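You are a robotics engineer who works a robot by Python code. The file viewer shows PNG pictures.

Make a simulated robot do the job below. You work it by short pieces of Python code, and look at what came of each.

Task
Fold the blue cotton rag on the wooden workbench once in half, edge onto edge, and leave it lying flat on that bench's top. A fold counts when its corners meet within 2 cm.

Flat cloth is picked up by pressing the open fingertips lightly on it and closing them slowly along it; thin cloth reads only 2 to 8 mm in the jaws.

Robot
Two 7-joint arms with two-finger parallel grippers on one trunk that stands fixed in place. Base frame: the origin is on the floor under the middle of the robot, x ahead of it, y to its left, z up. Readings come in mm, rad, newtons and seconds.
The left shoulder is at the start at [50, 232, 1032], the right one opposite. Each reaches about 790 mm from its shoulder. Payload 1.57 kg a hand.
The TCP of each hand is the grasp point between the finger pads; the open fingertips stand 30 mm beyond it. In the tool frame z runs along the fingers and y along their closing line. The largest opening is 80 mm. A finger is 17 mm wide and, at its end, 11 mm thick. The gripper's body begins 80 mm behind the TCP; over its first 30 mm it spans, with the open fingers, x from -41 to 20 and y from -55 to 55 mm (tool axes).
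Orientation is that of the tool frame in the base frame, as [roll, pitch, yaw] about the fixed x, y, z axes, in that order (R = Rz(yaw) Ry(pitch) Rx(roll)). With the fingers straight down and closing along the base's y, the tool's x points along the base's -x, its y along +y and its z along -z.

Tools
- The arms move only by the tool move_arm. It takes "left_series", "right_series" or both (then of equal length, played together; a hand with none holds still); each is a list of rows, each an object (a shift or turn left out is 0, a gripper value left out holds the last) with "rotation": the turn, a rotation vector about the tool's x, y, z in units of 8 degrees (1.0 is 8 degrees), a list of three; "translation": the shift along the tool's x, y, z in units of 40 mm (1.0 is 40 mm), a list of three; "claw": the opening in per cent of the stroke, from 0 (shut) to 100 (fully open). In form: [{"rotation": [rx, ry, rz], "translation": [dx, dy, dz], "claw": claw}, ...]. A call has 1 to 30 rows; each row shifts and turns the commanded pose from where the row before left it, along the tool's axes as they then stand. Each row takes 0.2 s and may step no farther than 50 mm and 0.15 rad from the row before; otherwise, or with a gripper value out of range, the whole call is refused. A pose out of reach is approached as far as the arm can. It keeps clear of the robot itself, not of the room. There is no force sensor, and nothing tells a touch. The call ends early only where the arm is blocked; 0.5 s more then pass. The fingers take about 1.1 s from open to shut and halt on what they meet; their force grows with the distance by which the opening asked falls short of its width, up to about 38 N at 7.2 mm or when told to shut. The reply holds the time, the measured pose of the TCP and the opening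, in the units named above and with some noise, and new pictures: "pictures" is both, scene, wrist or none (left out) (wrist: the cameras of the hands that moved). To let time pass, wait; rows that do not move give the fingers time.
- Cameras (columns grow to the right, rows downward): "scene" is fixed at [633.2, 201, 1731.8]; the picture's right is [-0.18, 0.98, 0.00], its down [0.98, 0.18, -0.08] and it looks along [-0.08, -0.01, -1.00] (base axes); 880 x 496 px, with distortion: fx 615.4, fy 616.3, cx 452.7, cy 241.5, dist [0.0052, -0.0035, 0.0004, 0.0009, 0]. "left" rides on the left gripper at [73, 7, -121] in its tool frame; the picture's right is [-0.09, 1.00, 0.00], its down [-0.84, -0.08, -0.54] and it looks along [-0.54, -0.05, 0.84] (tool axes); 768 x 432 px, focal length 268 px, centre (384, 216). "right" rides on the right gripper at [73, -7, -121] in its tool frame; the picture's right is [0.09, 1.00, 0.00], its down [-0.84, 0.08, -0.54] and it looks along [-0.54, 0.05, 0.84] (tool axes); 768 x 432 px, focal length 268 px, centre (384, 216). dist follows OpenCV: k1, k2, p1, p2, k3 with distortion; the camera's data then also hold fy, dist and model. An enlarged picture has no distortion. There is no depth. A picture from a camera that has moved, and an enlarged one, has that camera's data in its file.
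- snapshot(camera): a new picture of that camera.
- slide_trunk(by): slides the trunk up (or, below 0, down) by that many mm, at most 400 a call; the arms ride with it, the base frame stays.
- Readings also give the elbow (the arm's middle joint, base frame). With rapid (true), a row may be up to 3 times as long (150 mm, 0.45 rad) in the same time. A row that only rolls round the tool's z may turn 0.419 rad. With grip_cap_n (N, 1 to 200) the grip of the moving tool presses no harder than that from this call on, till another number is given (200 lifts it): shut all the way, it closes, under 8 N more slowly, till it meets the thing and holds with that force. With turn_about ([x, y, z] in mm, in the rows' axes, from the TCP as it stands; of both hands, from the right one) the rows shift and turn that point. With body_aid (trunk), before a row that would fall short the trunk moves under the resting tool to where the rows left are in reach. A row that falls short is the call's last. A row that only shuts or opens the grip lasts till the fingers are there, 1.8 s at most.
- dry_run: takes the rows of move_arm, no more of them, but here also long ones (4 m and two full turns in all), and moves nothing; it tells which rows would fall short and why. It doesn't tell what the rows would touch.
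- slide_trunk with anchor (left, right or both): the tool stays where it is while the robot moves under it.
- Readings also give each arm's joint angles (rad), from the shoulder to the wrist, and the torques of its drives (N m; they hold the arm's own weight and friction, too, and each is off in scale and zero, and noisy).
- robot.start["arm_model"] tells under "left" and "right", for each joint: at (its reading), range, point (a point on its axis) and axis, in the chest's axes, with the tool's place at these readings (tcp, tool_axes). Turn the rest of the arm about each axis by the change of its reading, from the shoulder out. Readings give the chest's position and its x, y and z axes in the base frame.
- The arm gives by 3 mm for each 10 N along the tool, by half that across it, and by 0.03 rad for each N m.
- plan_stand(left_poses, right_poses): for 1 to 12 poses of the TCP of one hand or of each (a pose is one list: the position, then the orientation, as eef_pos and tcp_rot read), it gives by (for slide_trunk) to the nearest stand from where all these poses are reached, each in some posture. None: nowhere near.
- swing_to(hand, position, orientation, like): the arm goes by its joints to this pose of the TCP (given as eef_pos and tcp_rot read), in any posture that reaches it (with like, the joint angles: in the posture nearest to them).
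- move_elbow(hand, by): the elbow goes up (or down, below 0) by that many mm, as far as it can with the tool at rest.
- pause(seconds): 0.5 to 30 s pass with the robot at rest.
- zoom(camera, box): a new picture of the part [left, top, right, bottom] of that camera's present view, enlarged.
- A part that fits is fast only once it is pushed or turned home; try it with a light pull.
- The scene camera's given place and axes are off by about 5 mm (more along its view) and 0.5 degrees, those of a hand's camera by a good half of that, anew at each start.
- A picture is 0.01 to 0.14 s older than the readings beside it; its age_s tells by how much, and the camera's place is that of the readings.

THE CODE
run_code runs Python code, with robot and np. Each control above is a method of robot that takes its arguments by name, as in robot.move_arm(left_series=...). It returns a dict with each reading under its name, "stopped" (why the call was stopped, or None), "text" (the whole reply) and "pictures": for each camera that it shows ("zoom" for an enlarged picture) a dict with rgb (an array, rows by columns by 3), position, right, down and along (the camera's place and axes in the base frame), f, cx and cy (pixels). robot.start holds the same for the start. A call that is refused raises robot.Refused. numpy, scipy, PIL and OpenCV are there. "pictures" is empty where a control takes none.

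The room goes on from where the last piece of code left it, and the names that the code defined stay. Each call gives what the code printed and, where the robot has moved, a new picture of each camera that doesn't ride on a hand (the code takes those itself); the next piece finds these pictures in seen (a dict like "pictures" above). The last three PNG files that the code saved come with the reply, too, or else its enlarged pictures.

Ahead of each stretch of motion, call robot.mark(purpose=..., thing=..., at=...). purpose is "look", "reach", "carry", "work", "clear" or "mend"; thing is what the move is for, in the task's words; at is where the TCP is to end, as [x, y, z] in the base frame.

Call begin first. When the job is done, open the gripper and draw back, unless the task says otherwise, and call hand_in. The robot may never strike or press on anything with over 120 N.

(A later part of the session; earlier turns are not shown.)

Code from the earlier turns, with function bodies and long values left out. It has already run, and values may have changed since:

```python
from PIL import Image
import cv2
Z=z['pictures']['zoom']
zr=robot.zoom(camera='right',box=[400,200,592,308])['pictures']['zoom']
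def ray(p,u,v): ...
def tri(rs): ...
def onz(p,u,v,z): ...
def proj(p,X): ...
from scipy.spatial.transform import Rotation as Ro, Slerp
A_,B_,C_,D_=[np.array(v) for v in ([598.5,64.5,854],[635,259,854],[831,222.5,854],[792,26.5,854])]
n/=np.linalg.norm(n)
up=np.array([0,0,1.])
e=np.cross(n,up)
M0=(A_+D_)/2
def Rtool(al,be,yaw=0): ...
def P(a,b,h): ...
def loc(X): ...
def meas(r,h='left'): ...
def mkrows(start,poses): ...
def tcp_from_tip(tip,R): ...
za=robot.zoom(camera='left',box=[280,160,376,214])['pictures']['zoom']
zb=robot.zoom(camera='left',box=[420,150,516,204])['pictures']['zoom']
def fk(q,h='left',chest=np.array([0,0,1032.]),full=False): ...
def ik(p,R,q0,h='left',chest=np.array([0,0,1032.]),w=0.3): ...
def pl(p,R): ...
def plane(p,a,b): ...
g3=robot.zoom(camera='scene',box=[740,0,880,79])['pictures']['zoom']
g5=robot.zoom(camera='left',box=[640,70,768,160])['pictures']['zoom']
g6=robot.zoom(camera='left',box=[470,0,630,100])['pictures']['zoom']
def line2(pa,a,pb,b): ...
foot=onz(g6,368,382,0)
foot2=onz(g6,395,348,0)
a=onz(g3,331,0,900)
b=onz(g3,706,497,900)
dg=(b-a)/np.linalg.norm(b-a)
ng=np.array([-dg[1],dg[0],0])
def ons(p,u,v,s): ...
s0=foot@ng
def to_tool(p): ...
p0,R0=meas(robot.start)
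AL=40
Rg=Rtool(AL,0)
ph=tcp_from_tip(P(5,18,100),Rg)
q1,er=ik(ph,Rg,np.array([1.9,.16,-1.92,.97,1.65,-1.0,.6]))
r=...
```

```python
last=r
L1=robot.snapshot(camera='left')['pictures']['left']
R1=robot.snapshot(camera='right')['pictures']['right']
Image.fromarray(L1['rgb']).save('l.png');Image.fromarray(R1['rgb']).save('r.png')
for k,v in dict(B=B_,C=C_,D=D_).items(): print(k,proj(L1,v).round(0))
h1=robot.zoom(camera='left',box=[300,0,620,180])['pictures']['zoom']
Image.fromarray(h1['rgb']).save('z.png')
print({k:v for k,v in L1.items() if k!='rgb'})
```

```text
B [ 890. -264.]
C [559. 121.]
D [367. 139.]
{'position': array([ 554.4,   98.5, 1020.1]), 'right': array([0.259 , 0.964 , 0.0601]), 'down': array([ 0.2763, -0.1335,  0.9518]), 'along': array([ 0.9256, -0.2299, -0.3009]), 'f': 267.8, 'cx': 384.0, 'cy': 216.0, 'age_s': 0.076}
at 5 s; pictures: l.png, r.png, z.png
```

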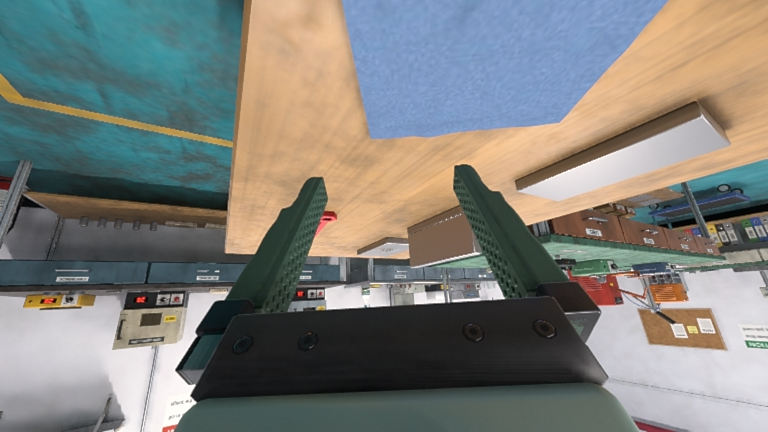

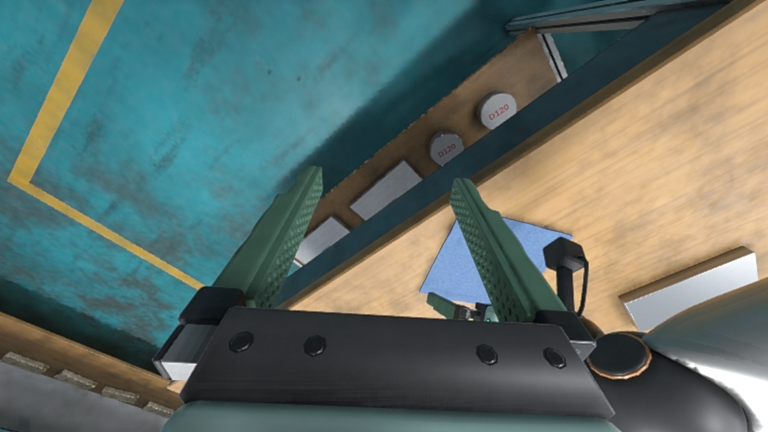

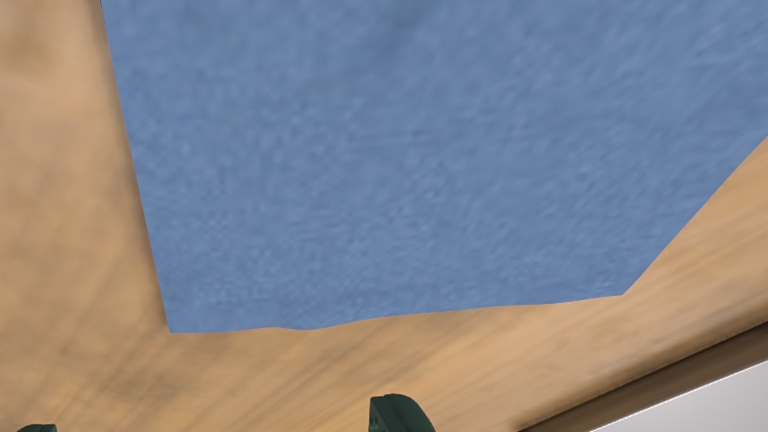

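```python
print('D',tri([ray(h1,169,332),ray(Z,243,333),ray(zr,78,367)]),tri([ray(h1,169,332),ray(Z,243,333)]))
print('C',tri([ray(h1,624,294),ray(Z,528,450)]))
for uv in [(169,332),(101,0),(624,294),(768,136)]: print(loc(onz(h1,*uv,854)))
cmd=meas(last)
poses=[(tcp_from_tip(P(5,18,5),Rg),Rg,50)]
for b,h,be in [(40,40,5),(80,65,15),(130,55,25),(165,25,35),(180,15,35),(200,40,30),(220,80,30)]:
    R=Rtool(AL,be); poses.append((tcp_from_tip(P(5,b,h),R),R,None))
print(robot.dry_run(left_series=mkrows(cmd,poses))['text'])
print(ph.round(1),cmd[0])
h2=robot.zoom(camera='left',box=[330,100,460,173])['pictures']['zoom']
```

```text
D (array([791.5,  28.5, 854.8]), [1.5, 3.0, 1.7]) (array([792.5,  27.6, 854.3]), [2.2, 2.2])
C (array([830.3, 221.7, 856.5]), [1.0, 1.0])
[98.7  3.   4. ]
[-40.2   3.4   4. ]
[102.2 202.1   4. ]
[ 22.7 203.6   4. ]
every row is in reach
[684.6  65.9 973. ] [685.1  66.4 973. ]
at 5 s; pictures: scene, 057_zoom.png
```

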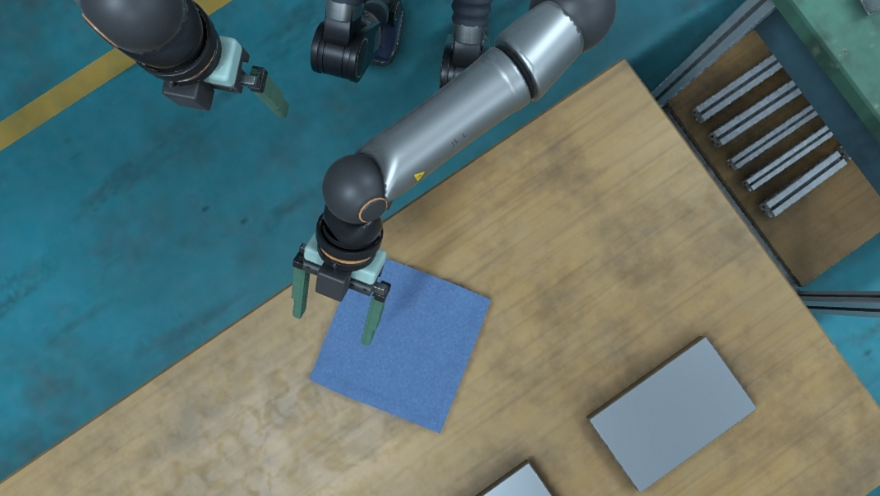

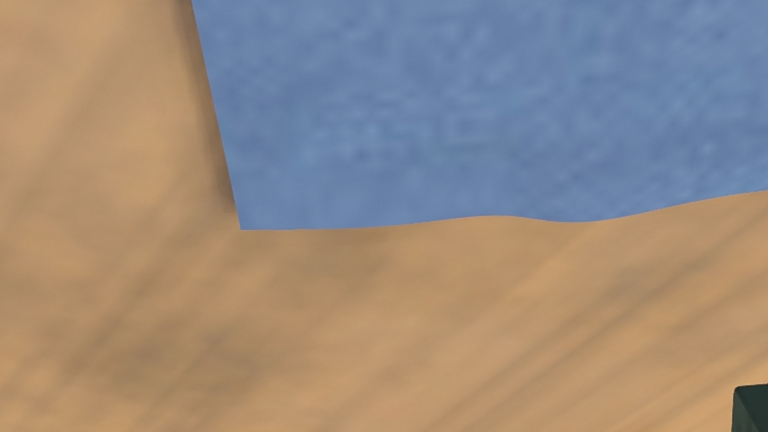

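```python
def tip_of(r):
    p,R=meas(r); return p+R@np.array([0,0,30.])
def show(r):
    p,R=meas(r)
    print('t',r['time_s'],'tip',loc(tip_of(r)),'cmd tip',loc(cmd[0]+cmd[1]@np.array([0,0,30.])),'rot err',Ro.from_matrix(cmd[1].T@R).as_rotvec().round(4),'w',r['left_width'],'tq',r['left_joint torques'],'stopped',r['stopped'])
def go(poses,**kw):
    global cmd,last
    r=robot.move_arm(left_series=mkrows(cmd,poses),**kw)
    cmd=(poses[-1][0],poses[-1][1]); last=r; show(r); return r
def TP(a,b,h,R,c=None): return (tcp_from_tip(P(a,b,h),R),R,c)
cmd=(ph,Rg)
poses=[TP(5,18+7*s,100-86*s,Rg,c) for s,c in [(.12,85),(.35,70),(.6,55),(.8,46),(.94,46),(1,46)]]
r=go(poses,pictures='wrist')
Image.fromarray(r['pictures']['left']['rgb']).save('l.png')
k1=robot.zoom(camera='left',box=[304,130,464,220])['pictures']['zoom']
Image.fromarray(k1['rgb']).save('z.png')
```

```text
t 6.5 tip [ 5.3 25.9 15.3] cmd tip [ 5. 25. 14.] rot err [0.0004 0.0031 0.0035] w 36.5 tq [14.57, 0.07, 3.81, -2.43, -0.29, 0.34, 0.0] stopped None
at 6 s; pictures: scene, l.png, z.png
```

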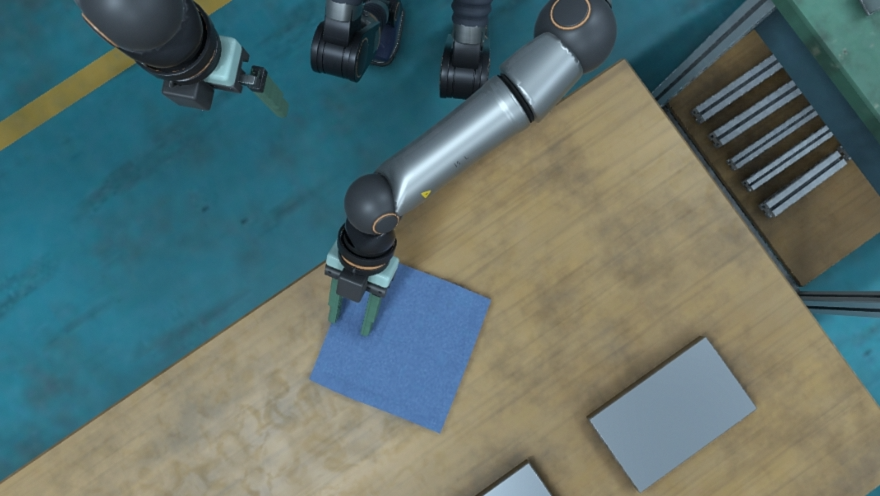

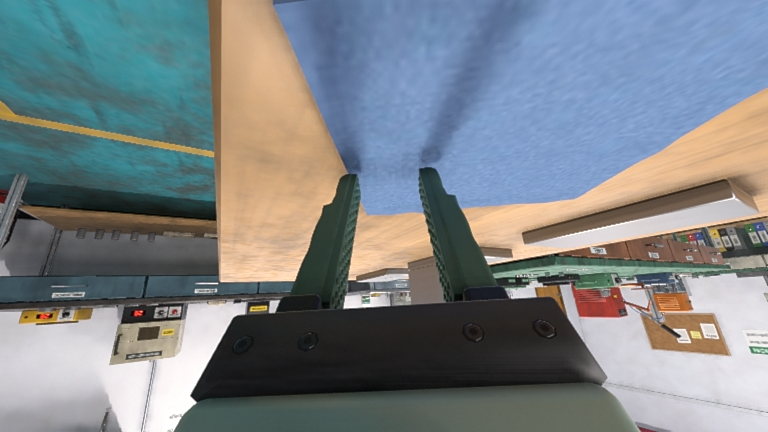

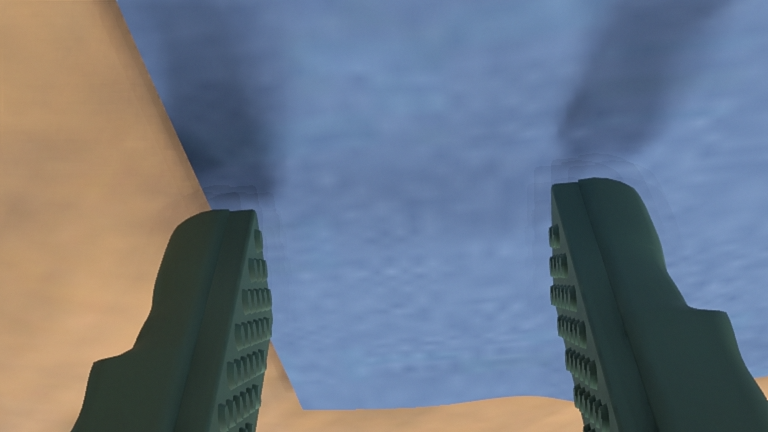

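```python
L2=r['pictures']['left']
print('D',tri([ray(h1,169,332),ray(k1,303,408)]),tri([ray(Z,243,333),ray(k1,303,408)]))
print('A',tri([ray(Z,359,51),ray(L2,274,4)]))
print('edge',[loc(onz(k1,*uv,854)) for uv in [(117,0),(207,208),(303,408)]])
r=go([TP(5,24.5,10.5,Rg),TP(5,24.5,8,Rg)],pictures='none')
k2=robot.zoom(camera='left',box=[304,130,464,220])['pictures']['zoom']
```

```text
D (array([796.7,  28.7, 851.2]), [0.1, 0.1]) (array([793. ,  27.5, 852.7]), [2.5, 2.5])
A (array([599.6,  65.5, 853. ]), [2.3, 2.3])
edge [array([-41. ,   3.5,   4. ]), array([5., 3., 4.]), array([94.4,  3.9,  4. ])]
t 7.2 tip [ 4.3 24.   9.2] cmd tip [ 5.  24.5  8. ] rot err [-0.0009  0.0031  0.002 ] w 36.5 tq [13.58, -0.31, 3.73, -1.97, -0.18, 0.25, -0.07] stopped None
at 7 s; pictures: scene, 063_zoom.png
```

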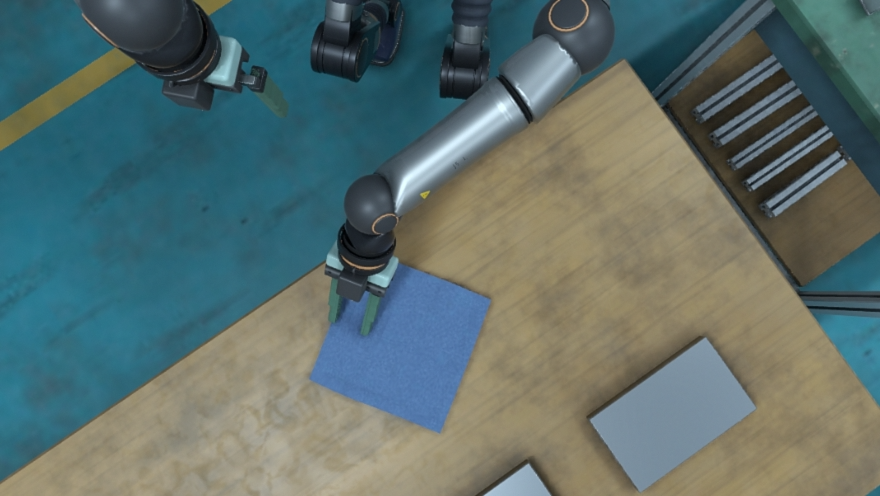

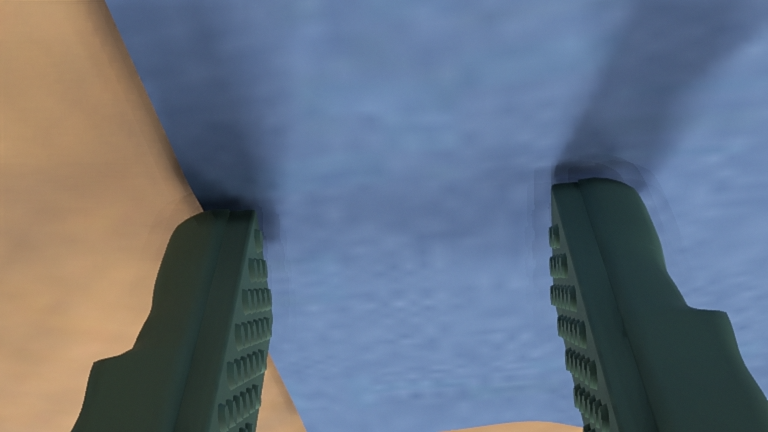

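```python
r=go([TP(5,24.5,6,Rg)],pictures='none')
k2=robot.zoom(camera='left',box=[304,130,464,220])['pictures']['zoom']
```

```text
t 7.8 tip [ 5.7 24.   7.9] cmd tip [ 5.  24.5  6. ] rot err [-0.0016 -0.0019  0.0012] w 36.5 tq [12.93, 0.25, 2.99, -0.92, 0.05, 0.13, 0.01] stopped None
at 8 s; pictures: scene, 066_zoom.png
```

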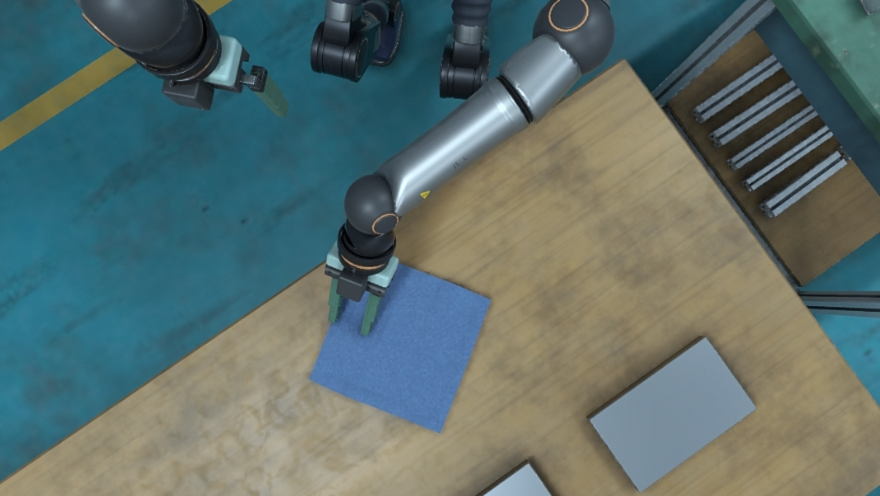

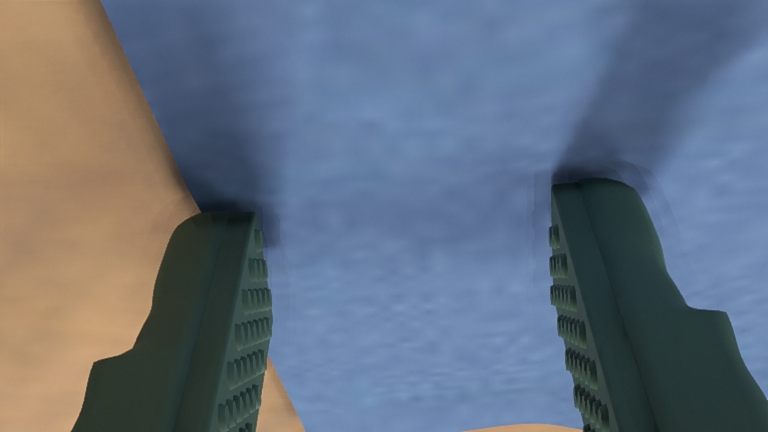

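```python
robot.mark(purpose='reach',thing='blue cotton rag',at=TP(5,40,5,Rg)[0].round(0).tolist())
poses=[TP(5,24.5,5,Rg)]
for c in [41,36,31,26,21,16,11,6,0]:
    poses.append(TP(5,24.5+(46-max(c,6))*0.4,5,Rg,c))
poses.append(poses[-1])
r=go(poses,pictures='wrist')
Image.fromarray(r['pictures']['left']['rgb']).save('l.png')
k2=robot.zoom(camera='left',box=[304,130,464,220])['pictures']['zoom']
Image.fromarray(k2['rgb']).save('z.png')
Z2=robot.zoom(camera='scene',box=[280,225,520,455])['pictures']['zoom']
Image.fromarray(Z2['rgb']).save('s.png')
```

```text
t 15.2 tip [ 4.6 38.4  7.1] cmd tip [ 5.  40.5  5. ] rot err [ 0.0063 -0.0089 -0.0003] w 7.2 tq [11.87, 0.75, 2.43, -1.68, -0.05, -0.34, -0.01] stopped None
at 15 s; pictures: scene, l.png, z.png, s.png
```

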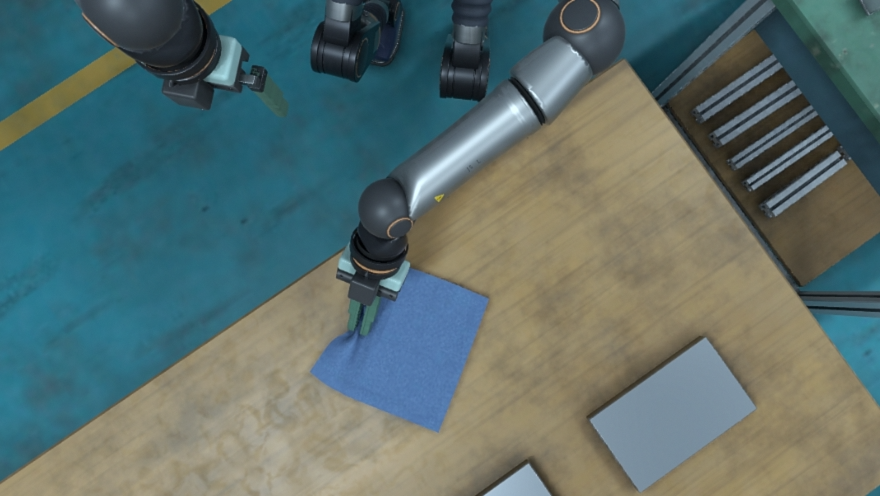

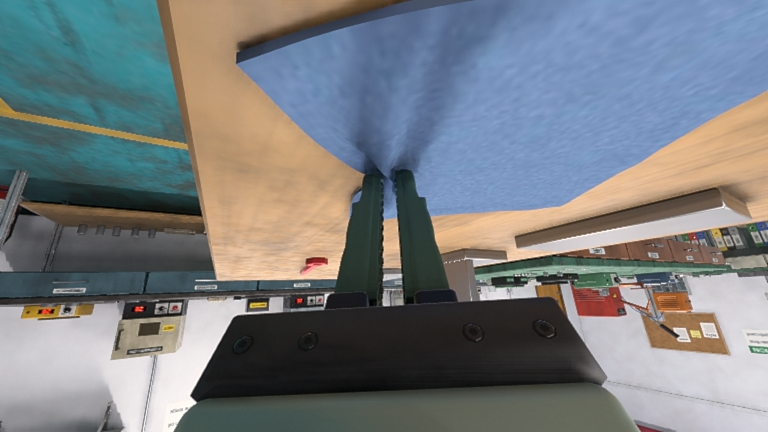

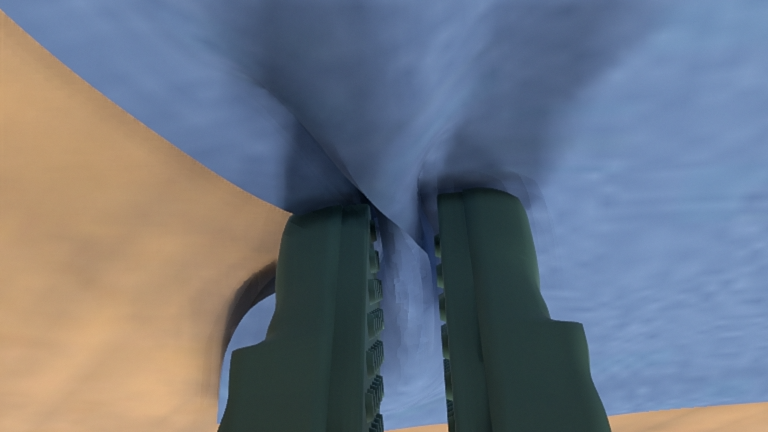

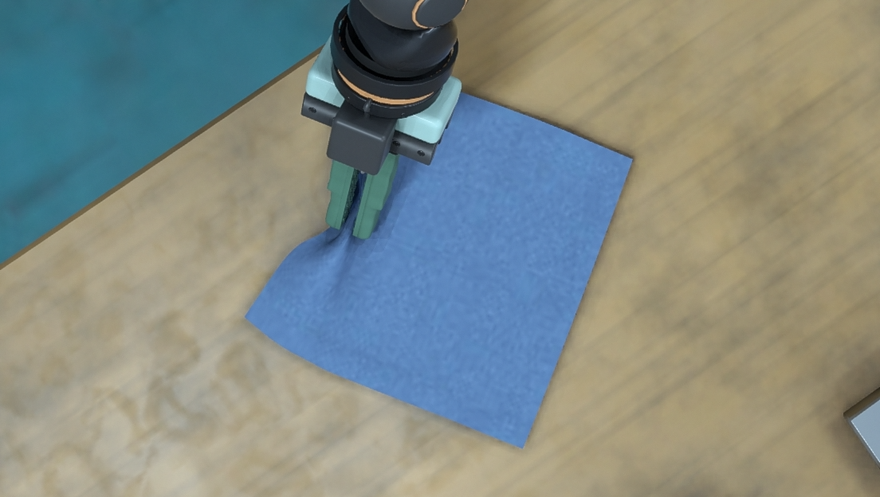

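```python
robot.mark(purpose='work',thing='blue cotton rag',at=TP(5,175,20,Rtool(AL,30))[0].round(0).tolist())
poses=[TP(5,b,h,Rtool(AL,be)) for b,h,be in [(41,12,0),(44,23,1),(49,35,2),(56,47,4),(65,58,6),(76,67,8),(86,73,10),(93,75,11)]]
r=go(poses,pictures='wrist')
def look(r=None):
    global Lp,Zs,Rz
    Lp=robot.snapshot(camera='left')['pictures']['left']
    Rz=robot.zoom(camera='right',box=[380,180,640,326])['pictures']['zoom']
    Zs=robot.zoom(camera='scene',box=[280,225,520,455])['pictures']['zoom']
    Image.fromarray(Lp['rgb']).save('l.png');Image.fromarray(Rz['rgb']).save('r.png');Image.fromarray(Zs['rgb']).save('s.png')
look()
```

```text
t 17.3 tip [ 3.5 93.5 74.9] cmd tip [ 5. 93. 75.] rot err [ 0.0012 -0.0001 -0.0037] w 7.1 tq [15.1, -0.52, 4.36, -1.76, -0.17, 0.51, -0.03] stopped None
at 18 s; pictures: scene, l.png, r.png, s.png
```

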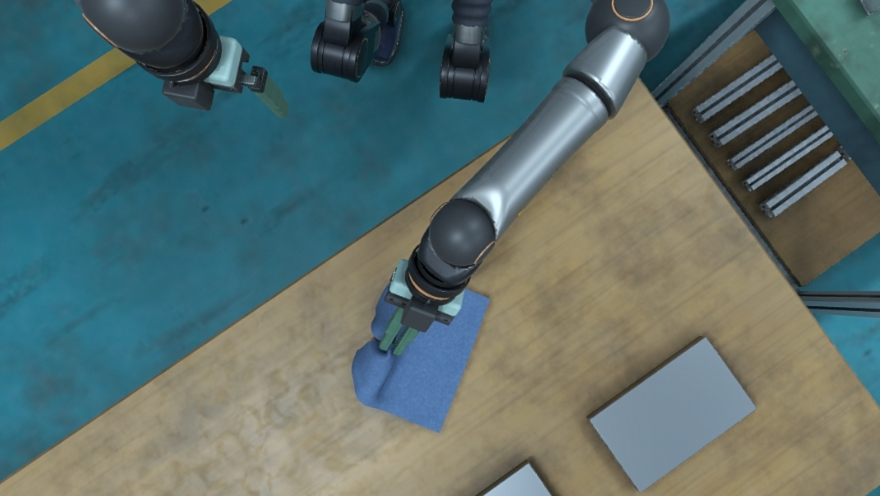

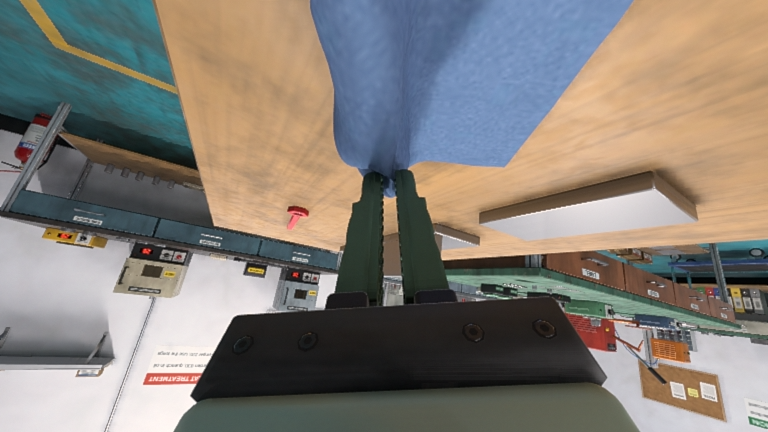

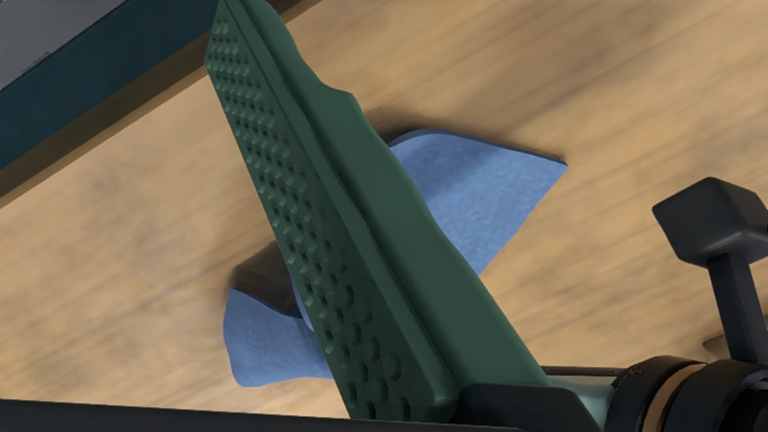

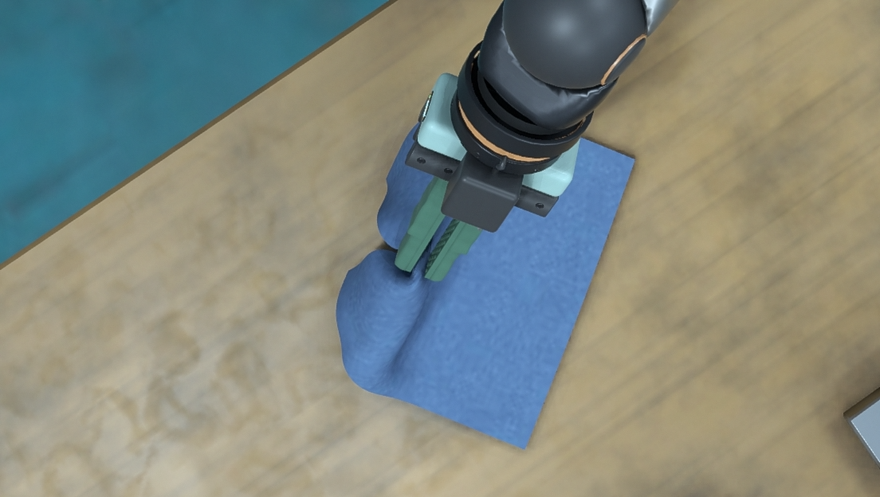

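```python
import time,os,shutil
print(os.cpu_count(), shutil.which('gcc'), shutil.which('cc'))
d1=robot.zoom(camera='scene',box=[320,275,480,425])['pictures']['zoom']
d2=robot.zoom(camera='right',box=[440,250,520,320])['pictures']['zoom']
d3=robot.zoom(camera='left',box=[280,0,560,215])['pictures']['zoom']
S1=dict(Lp=Lp,Zs=Zs,Rz=Rz,d1=d1,d2=d2,d3=d3)
```

```text
2 None None
at 18 s; pictures: 077_zoom.png, 078_zoom.png, 079_zoom.png
```

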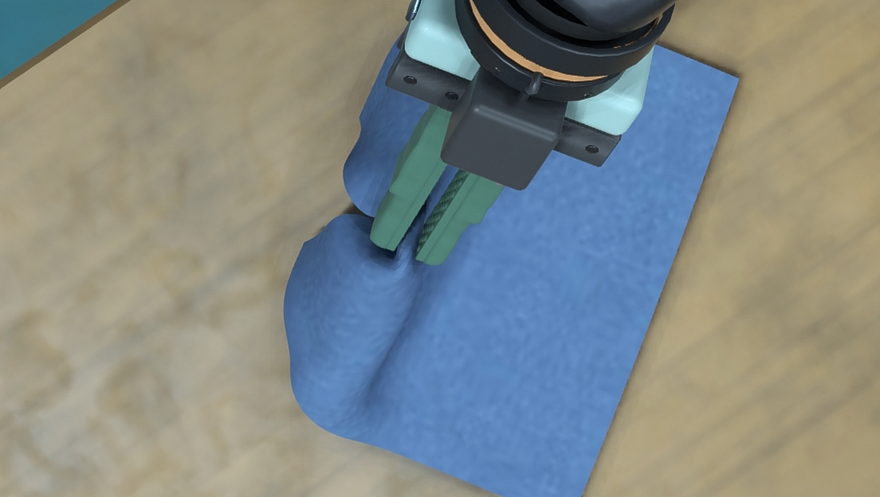

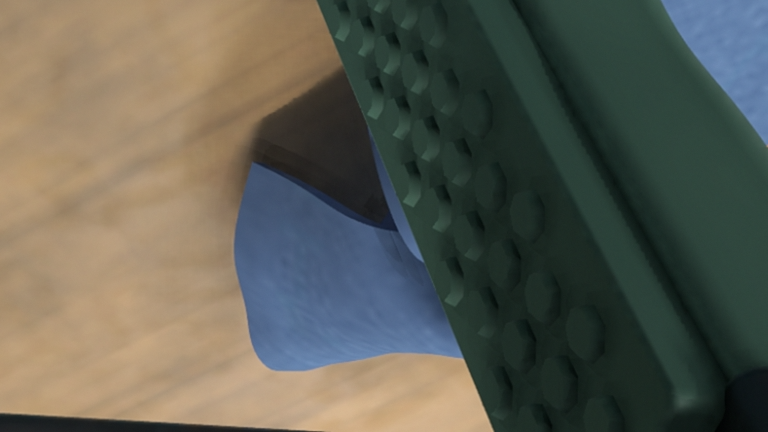

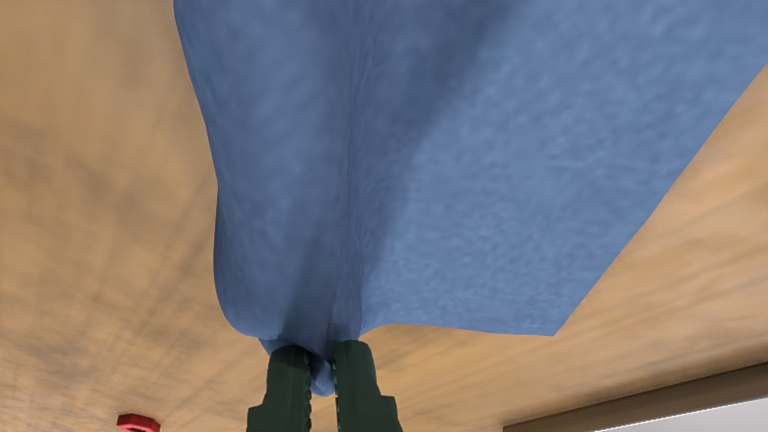

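```python
print('D now',loc(onz(d2,253,162,853)),'B',loc(onz(Zs,634,158,854)),'C',loc(onz(Zs,526,449,854)))
src='''
import numpy as np, scipy.sparse as sp
from scipy.sparse.linalg import splu
from scipy.spatial import cKDTree
G=9810.
class Cloth:
    def __init__(s,Leg=16,shear=300,N=21,mu=0.6,damp=4.):
        s.N=N;h=200/(N-1);s.h=h;s.mu=mu;s.damp=damp
        a,b=np.meshgrid(np.linspace(-100,100,N),np.linspace(0,200,N),indexing='ij')
        s.uv=np.c_[a.ravel(),b.ravel()];s.x=np.c_[s.uv,np.full(N*N,2.)];s.v=0*s.x
        I=np.arange(N*N).reshape(N,N);s.I=I
        w=np.ones(N);w[[0,-1]]=.5;s.m=(np.outer(w,w)*h*h).ravel()
        E=[np.c_[I[:-1].ravel(),I[1:].ravel()],np.c_[I[:,:-1].ravel(),I[:,1:].ravel()],np.c_[I[:-1,:-1].ravel(),I[1:,1:].ravel()],np.c_[I[1:,:-1].ravel(),I[:-1,1:].ravel()]]
        s.k=np.concatenate([np.full(len(q),G*(8000 if i<2 else shear)) for i,q in enumerate(E)])
        s.E=np.vstack(E);s.L=np.linalg.norm(s.uv[s.E[:,0]]-s.uv[s.E[:,1]],axis=1)
        D1=sp.diags([-1,1],[0,1],(N-1,N))/h;D2=sp.diags([1,-2,1],[0,1,2],(N-2,N))/h/h;W=sp.diags(np.sqrt(w))
        K=sum(c*(M.T@M) for c,M in [(1,sp.kron(D2,W)),(1,sp.kron(W,D2)),(2,sp.kron(D1,D1))])*h*h*G*Leg**3
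        s.K=K.tocsr();s.K3=sp.kron(K,sp.eye(3)).tocsc();s.fn=s.m*G
    def step(s,idx,tgt,dt=0.025,it=5):
        n=len(s.x);x0=s.x;y=x0+dt*s.v/(1+s.damp*dt);y[:,2]-=G*dt*dt;x=x0+dt*s.v*0.8
        if len(idx): x[idx]=tgt
        kc=G*s.h**2*10;kp=G*1e5;dc=s.h*.85
        pr=cKDTree(x).query_pairs(dc*1.6,output_type='ndarray')
        pr=pr[np.linalg.norm(s.uv[pr[:,0]]-s.uv[pr[:,1]],axis=1)>s.h*4.2]
        fn=kc*np.maximum(2-x0[:,2],0)
        def EG(x,hess):
            d=x-y;M=s.m/dt/dt;En=.5*(M[:,None]*d*d).sum();g=M[:,None]*d;dg=np.repeat(M[:,None],3,1)
            Kx=s.K@x;En+=.5*(x*Kx).sum();g=g+Kx
            dd=np.linalg.norm(x[pr[:,0]]-x[pr[:,1]],axis=1);p=pr[dd<dc]
            E=np.vstack([s.E,p]);L=np.r_[s.L,np.full(len(p),dc)];k=np.r_[s.k,np.full(len(p),kc*.3)]
            u=x[E[:,0]]-x[E[:,1]];l=np.linalg.norm(u,axis=1);u/=l[:,None];En+=.5*(k*(l-L)**2).sum()
            f=(k*(l-L))[:,None]*u;np.add.at(g,E[:,0],f);np.add.at(g,E[:,1],-f)
            pen=np.maximum(2-x[:,2],0);En+=.5*kc*(pen**2).sum();g[:,2]-=kc*pen;dg[:,2]+=kc*(pen>0)
            t=(x-x0)[:,:2];tn=np.sqrt((t*t).sum(1)+.01**2);En+=(s.mu*fn*tn).sum();c=s.mu*fn/tn;g[:,:2]+=c[:,None]*t;dg[:,:2]+=c[:,None]
            if len(idx): q=x[idx]-tgt;En+=.5*kp*(q*q).sum();g[idx]+=kp*q;dg[idx]+=kp
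            if not hess: return En
            uu=u[:,:,None]*u[:,None,:];H=k[:,None,None]*(uu+np.maximum(1-L/l,0)[:,None,None]*(np.eye(3)-uu))
            R=[];C=[];V=[]
            for i,j,sg in[(0,0,1),(1,1,1),(0,1,-1),(1,0,-1)]:
                R.append((3*E[:,i,None,None]+np.arange(3)[None,:,None]+0*np.arange(3)[None,None,:]).ravel());C.append((3*E[:,j,None,None]+0*np.arange(3)[None,:,None]+np.arange(3)[None,None,:]).ravel());V.append(sg*H.ravel())
            return En,g,sp.csc_matrix((np.concatenate(V),(np.concatenate(R),np.concatenate(C))),(3*n,3*n))+s.K3+sp.diags(dg.ravel())
        for _ in range(it):
            En,g,H=EG(x,1);dx=-splu(H.tocsc(),permc_spec='MMD_AT_PLUS_A',diag_pivot_thresh=0,options=dict(SymmetricMode=True)).solve(g.ravel()).reshape(-1,3);al=1
            while al>.02 and EG(x+al*dx,0)>En: al*=.5
            x=x+al*dx
            if np.abs(dx).max()<.02: break
        s.v=(x-x0)/dt;s.x=x
'''
open('cl.py','w').write(src)
import importlib,sys,copy; sys.path.insert(0,os.getcwd()); import cl; importlib.reload(cl)
def grip_pts(b,h,be,a=0):
    # hump held at the finger corner (b,h), rolled by be
    l=np.array([[-6,0],[-3,9],[1,16],[3,7],[5,-1.]]); t=np.radians(be)
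    return np.c_[np.full(5,a),b+l[:,0]*np.cos(t)+l[:,1]*np.sin(t),h-l[:,0]*np.sin(t)+l[:,1]*np.cos(t)]
def run(c,path,T,dt=.025):
    path=np.array(path,float);idx=c.I[c.N//2,:5];k=int(T/dt)
    for i in range(1,k+1):
        u=i/k*(len(path)-1);p=[np.interp(u,np.arange(len(path)),path[:,j]) for j in range(path.shape[1])]
        c.step(idx,grip_pts(*p),dt)
def prep(Leg,shear):
    c=cl.Cloth(Leg,shear);idx=c.I[c.N//2,:5];a=c.x[idx].copy();b=grip_pts(37,3,0)
    for u in np.linspace(.05,1,20):
        t=a+(b-a)*u;t[:,2]=2+(b[:,2]-2)*np.sqrt(u*(2-u));c.step(idx,t,.05)
    c.pin=c.x.copy()
    run(c,[(37,3,0),(41,7,0),(44,18,1),(49,30,2),(56,42,4),(65,53,6),(76,62,8),(86,68,10),(93,70,11),(93,70,11),(93,70,11)],2,.04)
    return c
t0=time.time();c=prep(16,100);print(time.time()-t0,c.pin[c.I[-1,0]].round(0),c.x[c.I[-1,0]].round(0),c.x[c.I[-1,-1]].round(0),'real D after pinch',loc(onz(Z2,245,317,854)))
```

```text
D now [38.4 58.6  3. ] B [-99.4 193.6   4. ] C [100.2 196.6   4. ]
5.913478374481201 [91.  0.  2.] [23. 43.  2.] [100. 198.   2.] real D after pinch [89.1 -4.1  4. ]
at 18 s; pictures: none, as the robot has not moved
```

```python
def W(x): return M0+x[:,0:1]*e+x[:,1:2]*n+x[:,2:3]*up
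def overlay(c,p,crop=None,img=None):
    im=(p['rgb'] if img is None else img).copy(); uv=np.array([proj(p,X) for X in W(c.x)]).reshape(c.N,c.N,2)
    for i in range(0,c.N,2):
        for L in (uv[i],uv[:,i]): cv2.polylines(im,[np.clip(L,-3000,3000).astype(np.int32)],False,(255,0,0) if i in(0,c.N-1) else (255,255,0),1,cv2.LINE_AA)
    return im if crop is None else im[crop[1]:crop[3],crop[0]:crop[2]]
CS={}
for Leg in (12,16,20,24):
    for sh in (30,200):
        c=prep(Leg,sh);CS[Leg,sh]=c;print(Leg,sh,c.pin[c.I[-1,0]].round(0),c.x[c.I[-1,0]].round(0),c.x[c.I[-1,-1]].round(0))
Image.fromarray(np.vstack([np.hstack([overlay(CS[L,sh],S1['Zs'],(300,80,660,470)) for L in (12,16,20,24)]) for sh in (30,200)])).save('o1.png')
Image.fromarray(np.vstack([np.hstack([overlay(CS[L,sh],S1['Rz'],(190,90,590,420)) for L in (12,16,20,24)]) for sh in (30,200)])).save('o2.png')
```

```text
12 30 [89.  1.  2.] [24. 46.  2.] [100. 198.   2.]
12 200 [92. -0.  2.] [19. 48.  2.] [100. 199.   2.]
16 30 [89.  1.  2.] [27. 42.  2.] [100. 198.   2.]
16 200 [92. -0.  2.] [20. 46.  2.] [100. 199.   2.]
20 30 [89.  1.  2.] [28. 41.  3.] [100. 198.   2.]
20 200 [91. -0.  2.] [26. 42.  6.] [100. 199.   2.]
24 30 [89.  1.  2.] [37. 27. 20.] [100. 198.   2.]
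24 200 [91. -0.  2.] [51. 21. 38.] [100. 199.   2.]
at 18 s; pictures: o1.png, o2.png
```

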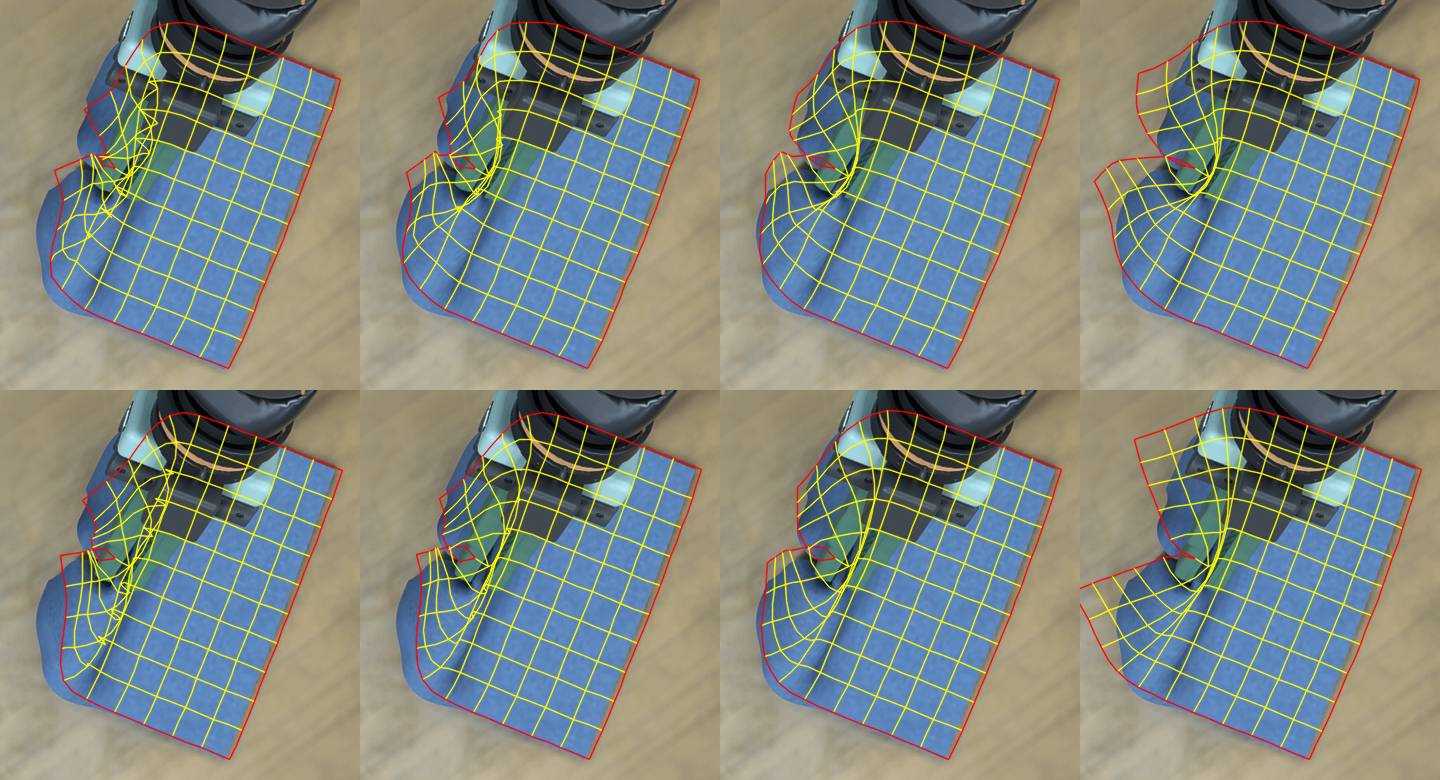

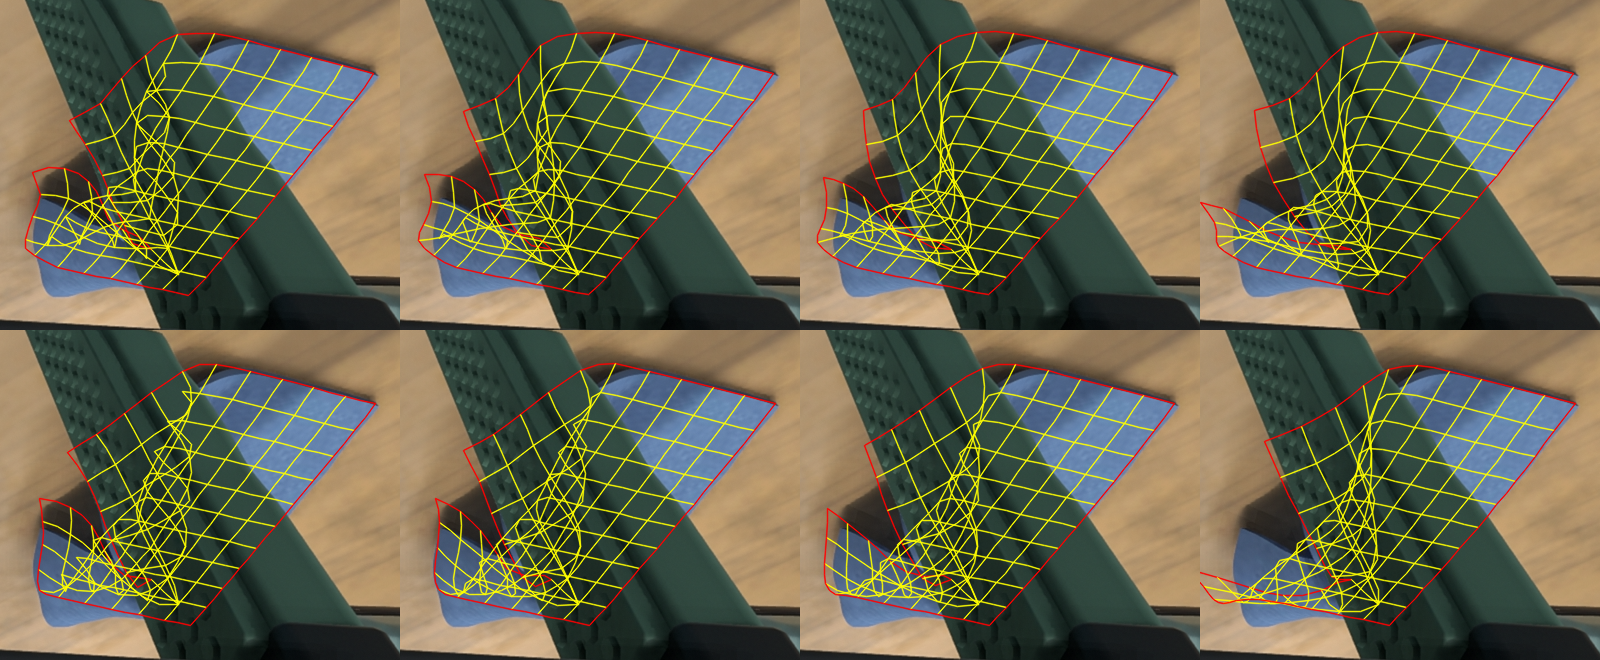

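```python
src2=src.replace("damp=4.)","damp=4.,tw=1.)").replace("(2,sp.kron(D1,D1))","(2*tw,sp.kron(D1,D1))")
open('cl.py','w').write(src2); importlib.reload(cl)
def prep(Leg,shear,tw=1,mu=.6):
    c=cl.Cloth(Leg,shear,tw=tw,mu=mu);idx=c.I[c.N//2,:5];a=c.x[idx].copy();b=grip_pts(37,3,0)
    for u in np.linspace(.05,1,20):
        t=a+(b-a)*u;t[:,2]=2+(b[:,2]-2)*np.sqrt(u*(2-u));c.step(idx,t,.05)
    c.pin=c.x.copy()
    run(c,[(37,3,0),(41,7,0),(44,18,1),(49,30,2),(56,42,4),(65,53,6),(76,62,8),(86,68,10),(93,70,11),(93,70,11),(93,70,11)],2,.04)
    return c
keys=[[(20,10,0),(24,10,0),(28,10,0),(24,10,.3)],[(20,80,0),(24,80,0),(28,80,0),(24,80,.3)]]
for row in keys:
    for k in row:
        c=prep(*k);CS[k]=c;print(k,c.pin[c.I[-1,0]].round(0),c.x[c.I[-1,0]].round(0),c.x[c.I[-1,-1]].round(0))
Image.fromarray(np.vstack([np.hstack([overlay(CS[k],S1['Zs'],(300,80,660,470)) for k in row]) for row in keys])).save('o1.png')
Image.fromarray(np.vstack([np.hstack([overlay(CS[k],S1['Rz'],(190,90,590,420)) for k in row]) for row in keys])).save('o2.png')
```

```text
Traceback (most recent call last):
  File "code25", line 2, in <module>
    open('cl.py','w').write(src2); importlib.reload(cl)
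                                   ~~~~~~~~~~~~~~~~^^^^
ImportError: module cl not in sys.modules
at 18 s; pictures: none, as the robot has not moved
```

```python
import types
cl=types.ModuleType('cl'); exec(src2,cl.__dict__)
def prep(Leg,shear,tw=1,mu=.6):
    c=cl.Cloth(Leg,shear,tw=tw,mu=mu);idx=c.I[c.N//2,:5];a=c.x[idx].copy();b=grip_pts(37,3,0)
    for u in np.linspace(.05,1,20):
        t=a+(b-a)*u;t[:,2]=2+(b[:,2]-2)*np.sqrt(u*(2-u));c.step(idx,t,.05)
    c.pin=c.x.copy()
    run(c,[(37,3,0),(41,7,0),(44,18,1),(49,30,2),(56,42,4),(65,53,6),(76,62,8),(86,68,10),(93,70,11),(93,70,11),(93,70,11)],2,.04)
    return c
keys=[[(20,10,0),(24,10,0),(28,10,0),(24,10,.3)],[(20,80,0),(24,80,0),(28,80,0),(24,80,.3)]]
for row in keys:
    for k in row:
        c=prep(*k);CS[k]=c;print(k,c.pin[c.I[-1,0]].round(0),c.x[c.I[-1,0]].round(0),c.x[c.I[-1,-1]].round(0))
Image.fromarray(np.vstack([np.hstack([overlay(CS[k],S1['Zs'],(300,80,660,470)) for k in row]) for row in keys])).save('o1.png')
Image.fromarray(np.vstack([np.hstack([overlay(CS[k],S1['Rz'],(190,90,590,420)) for k in row]) for row in keys])).save('o2.png')
```

```text
(20, 10, 0) [87.  2.  2.] [20. 47.  6.] [100. 198.   2.]
(24, 10, 0) [87.  2.  2.] [20. 54.  2.] [100. 198.   2.]
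(28, 10, 0) [87.  2.  2.] [27. 38. 18.] [100. 197.   2.]
(24, 10, 0.3) [88.  2.  2.] [27. 39. 18.] [100. 198.   2.]
(20, 80, 0) [89.  1.  2.] [20. 45.  2.] [100. 198.   2.]
(24, 80, 0) [89.  1.  2.] [20. 49.  2.] [100. 197.   2.]
(28, 80, 0) [89.  1.  2.] [37. 26. 26.] [100. 197.   2.]
(24, 80, 0.3) [89.  1.  2.] [26. 39.  8.] [100. 197.   2.]
at 18 s; pictures: o1.png, o2.png
```

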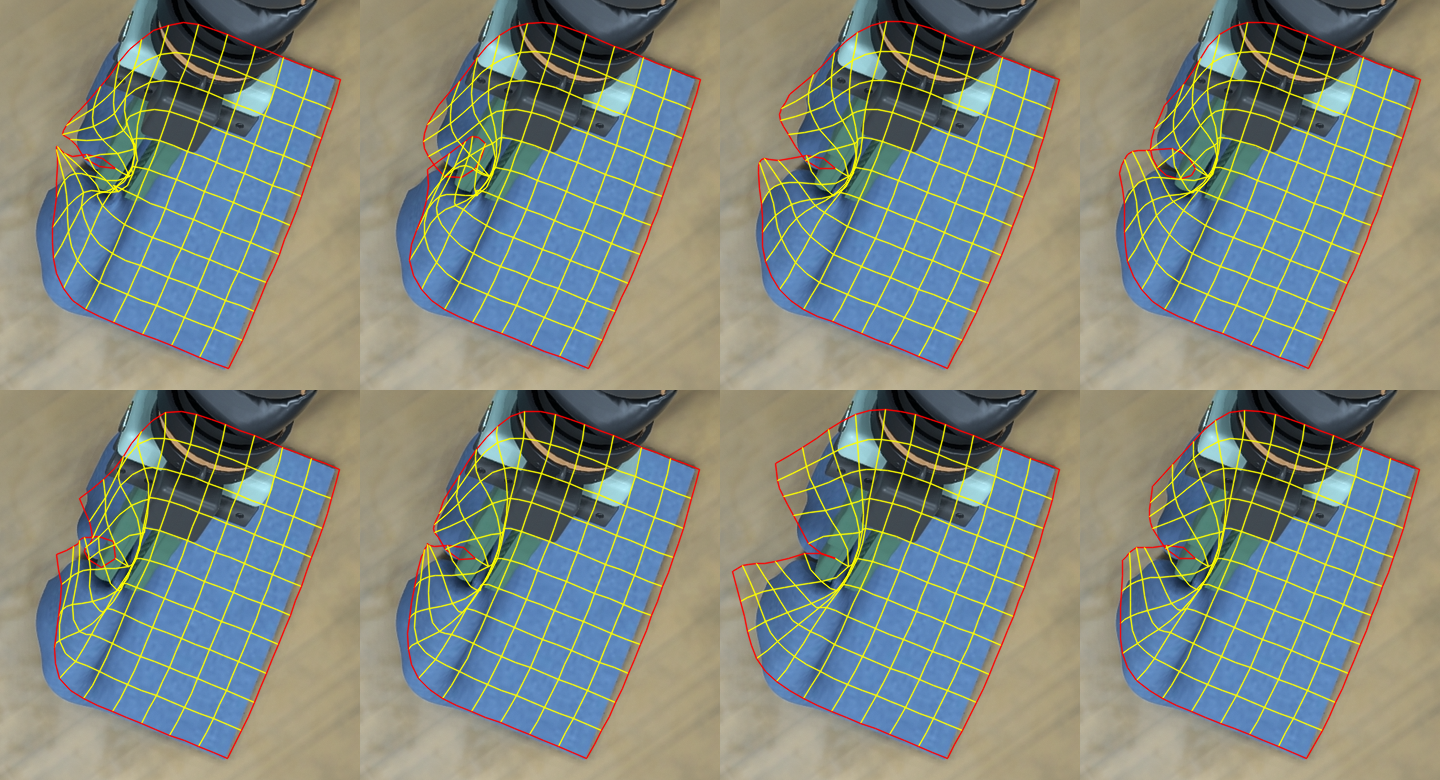

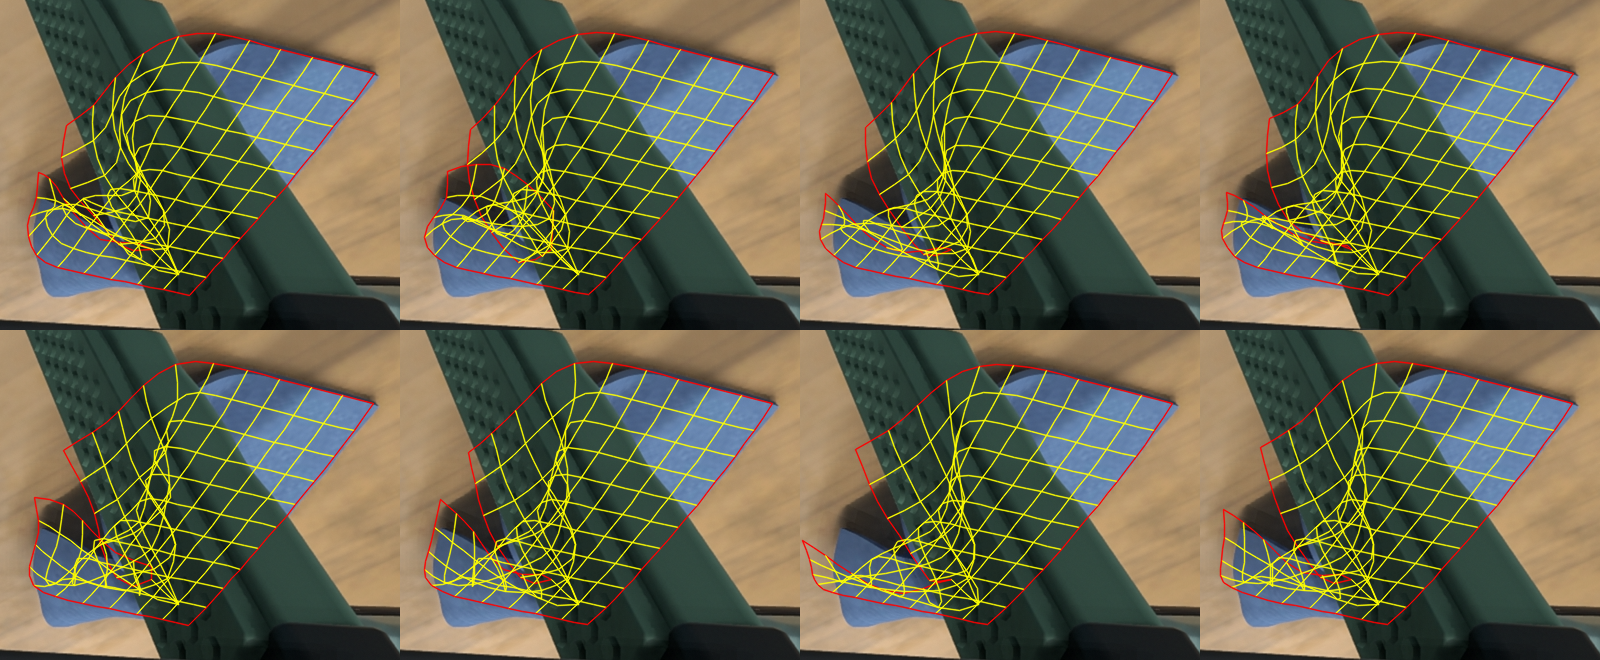

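```python
def clone(c):
    d=copy.copy(c);d.x=c.x.copy();d.v=c.v.copy();return d
def release(c,T=1.):
    for i in range(int(T/.025)): c.step(np.array([],int),None)
def draw(c,sc=1.2):
    im=np.full((int(260*sc),int(260*sc),3),235,np.uint8);I=c.I;Q=[]
    for i in range(c.N-1):
        for j in range(c.N-1):
            q=c.x[[I[i,j],I[i+1,j],I[i+1,j+1],I[i,j+1]]];Q.append(q)
    for q in sorted(Q,key=lambda q:q[:,2].mean()):
        nz=np.cross(q[2]-q[0],q[3]-q[1]);nz=nz[2]/np.linalg.norm(nz);k=.5+.5*abs(nz)
        col=np.array([70,110,220]) if nz>0 else np.array([230,140,60]);p=(np.c_[q[:,1]-0,q[:,0]+130]*sc).astype(np.int32)
        cv2.fillConvexPoly(im,p,(col*k).tolist());cv2.polylines(im,[p],True,(30,30,30),1)
    return im
paths={'arc':([(93,70,11),(120,66,18),(145,50,26),(162,30,32),(168,14,35)],1.6),
 'high':([(93,70,11),(105,100,18),(135,105,26),(160,65,32),(168,14,35)],2.0),
 'fast':([(93,70,11),(135,62,20),(168,14,35)],.25),
 'roll':([(93,70,11),(120,66,35),(145,50,55),(162,35,70),(168,25,75)],1.6)}
rows=[]
for k in [(16,30),(20,200),(24,80,.3)]:
    row=[]
    for nm,(p,T) in paths.items():
        c=clone(CS[k]);run(c,p,T);run(c,[p[-1]]*2,.6);a=draw(c);x1=c.x[c.I[-1,0]].round(0);release(c);row+= [a,draw(c)]
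        print(k,nm,x1,c.x[c.I[-1,0]].round(0),c.x[c.I[-1,-1]].round(0),c.x[:,2].max().round(0))
    rows.append(np.hstack(row))
Image.fromarray(np.vstack(rows)).save('o1.png')
```

```text
(16, 30) arc [ 87. 123.  15.] [105. 204.   6.] [100. 199.   2.] 9.0
(16, 30) high [ 85. 204.  11.] [ 85. 215.   3.] [100. 199.   2.] 7.0
(16, 30) fast [ 88. 197.  11.] [ 95. 194.   7.] [100. 199.   2.] 9.0
(16, 30) roll [ 91. 194.   9.] [ 95. 194.   7.] [100. 199.   2.] 9.0
(20, 200) arc [ 94. 192.  35.] [105. 205.   6.] [100. 200.   2.] 17.0
(20, 200) high [ 95. 192.  35.] [105. 205.   6.] [100. 200.   2.] 17.0
(20, 200) fast [ 94. 192.  34.] [ 95. 205.   6.] [100. 200.   2.] 17.0
(20, 200) roll [ 93. 203.  20.] [ 95. 206.   6.] [100. 200.   2.] 17.0
(24, 80, 0.3) arc [ 0. 81. 10.] [-4. 85. 11.] [100. 198.   2.] 30.0
(24, 80, 0.3) high [ 1. 83.  8.] [ 1. 70.  5.] [100. 198.   2.] 30.0
(24, 80, 0.3) fast [ 89. 203.  21.] [ 95. 205.   6.] [100. 199.   2.] 22.0
(24, 80, 0.3) roll [ 91. 196.   9.] [ 95. 195.   7.] [100. 200.   2.] 21.0
at 18 s; pictures: none, as the robot has not moved
```

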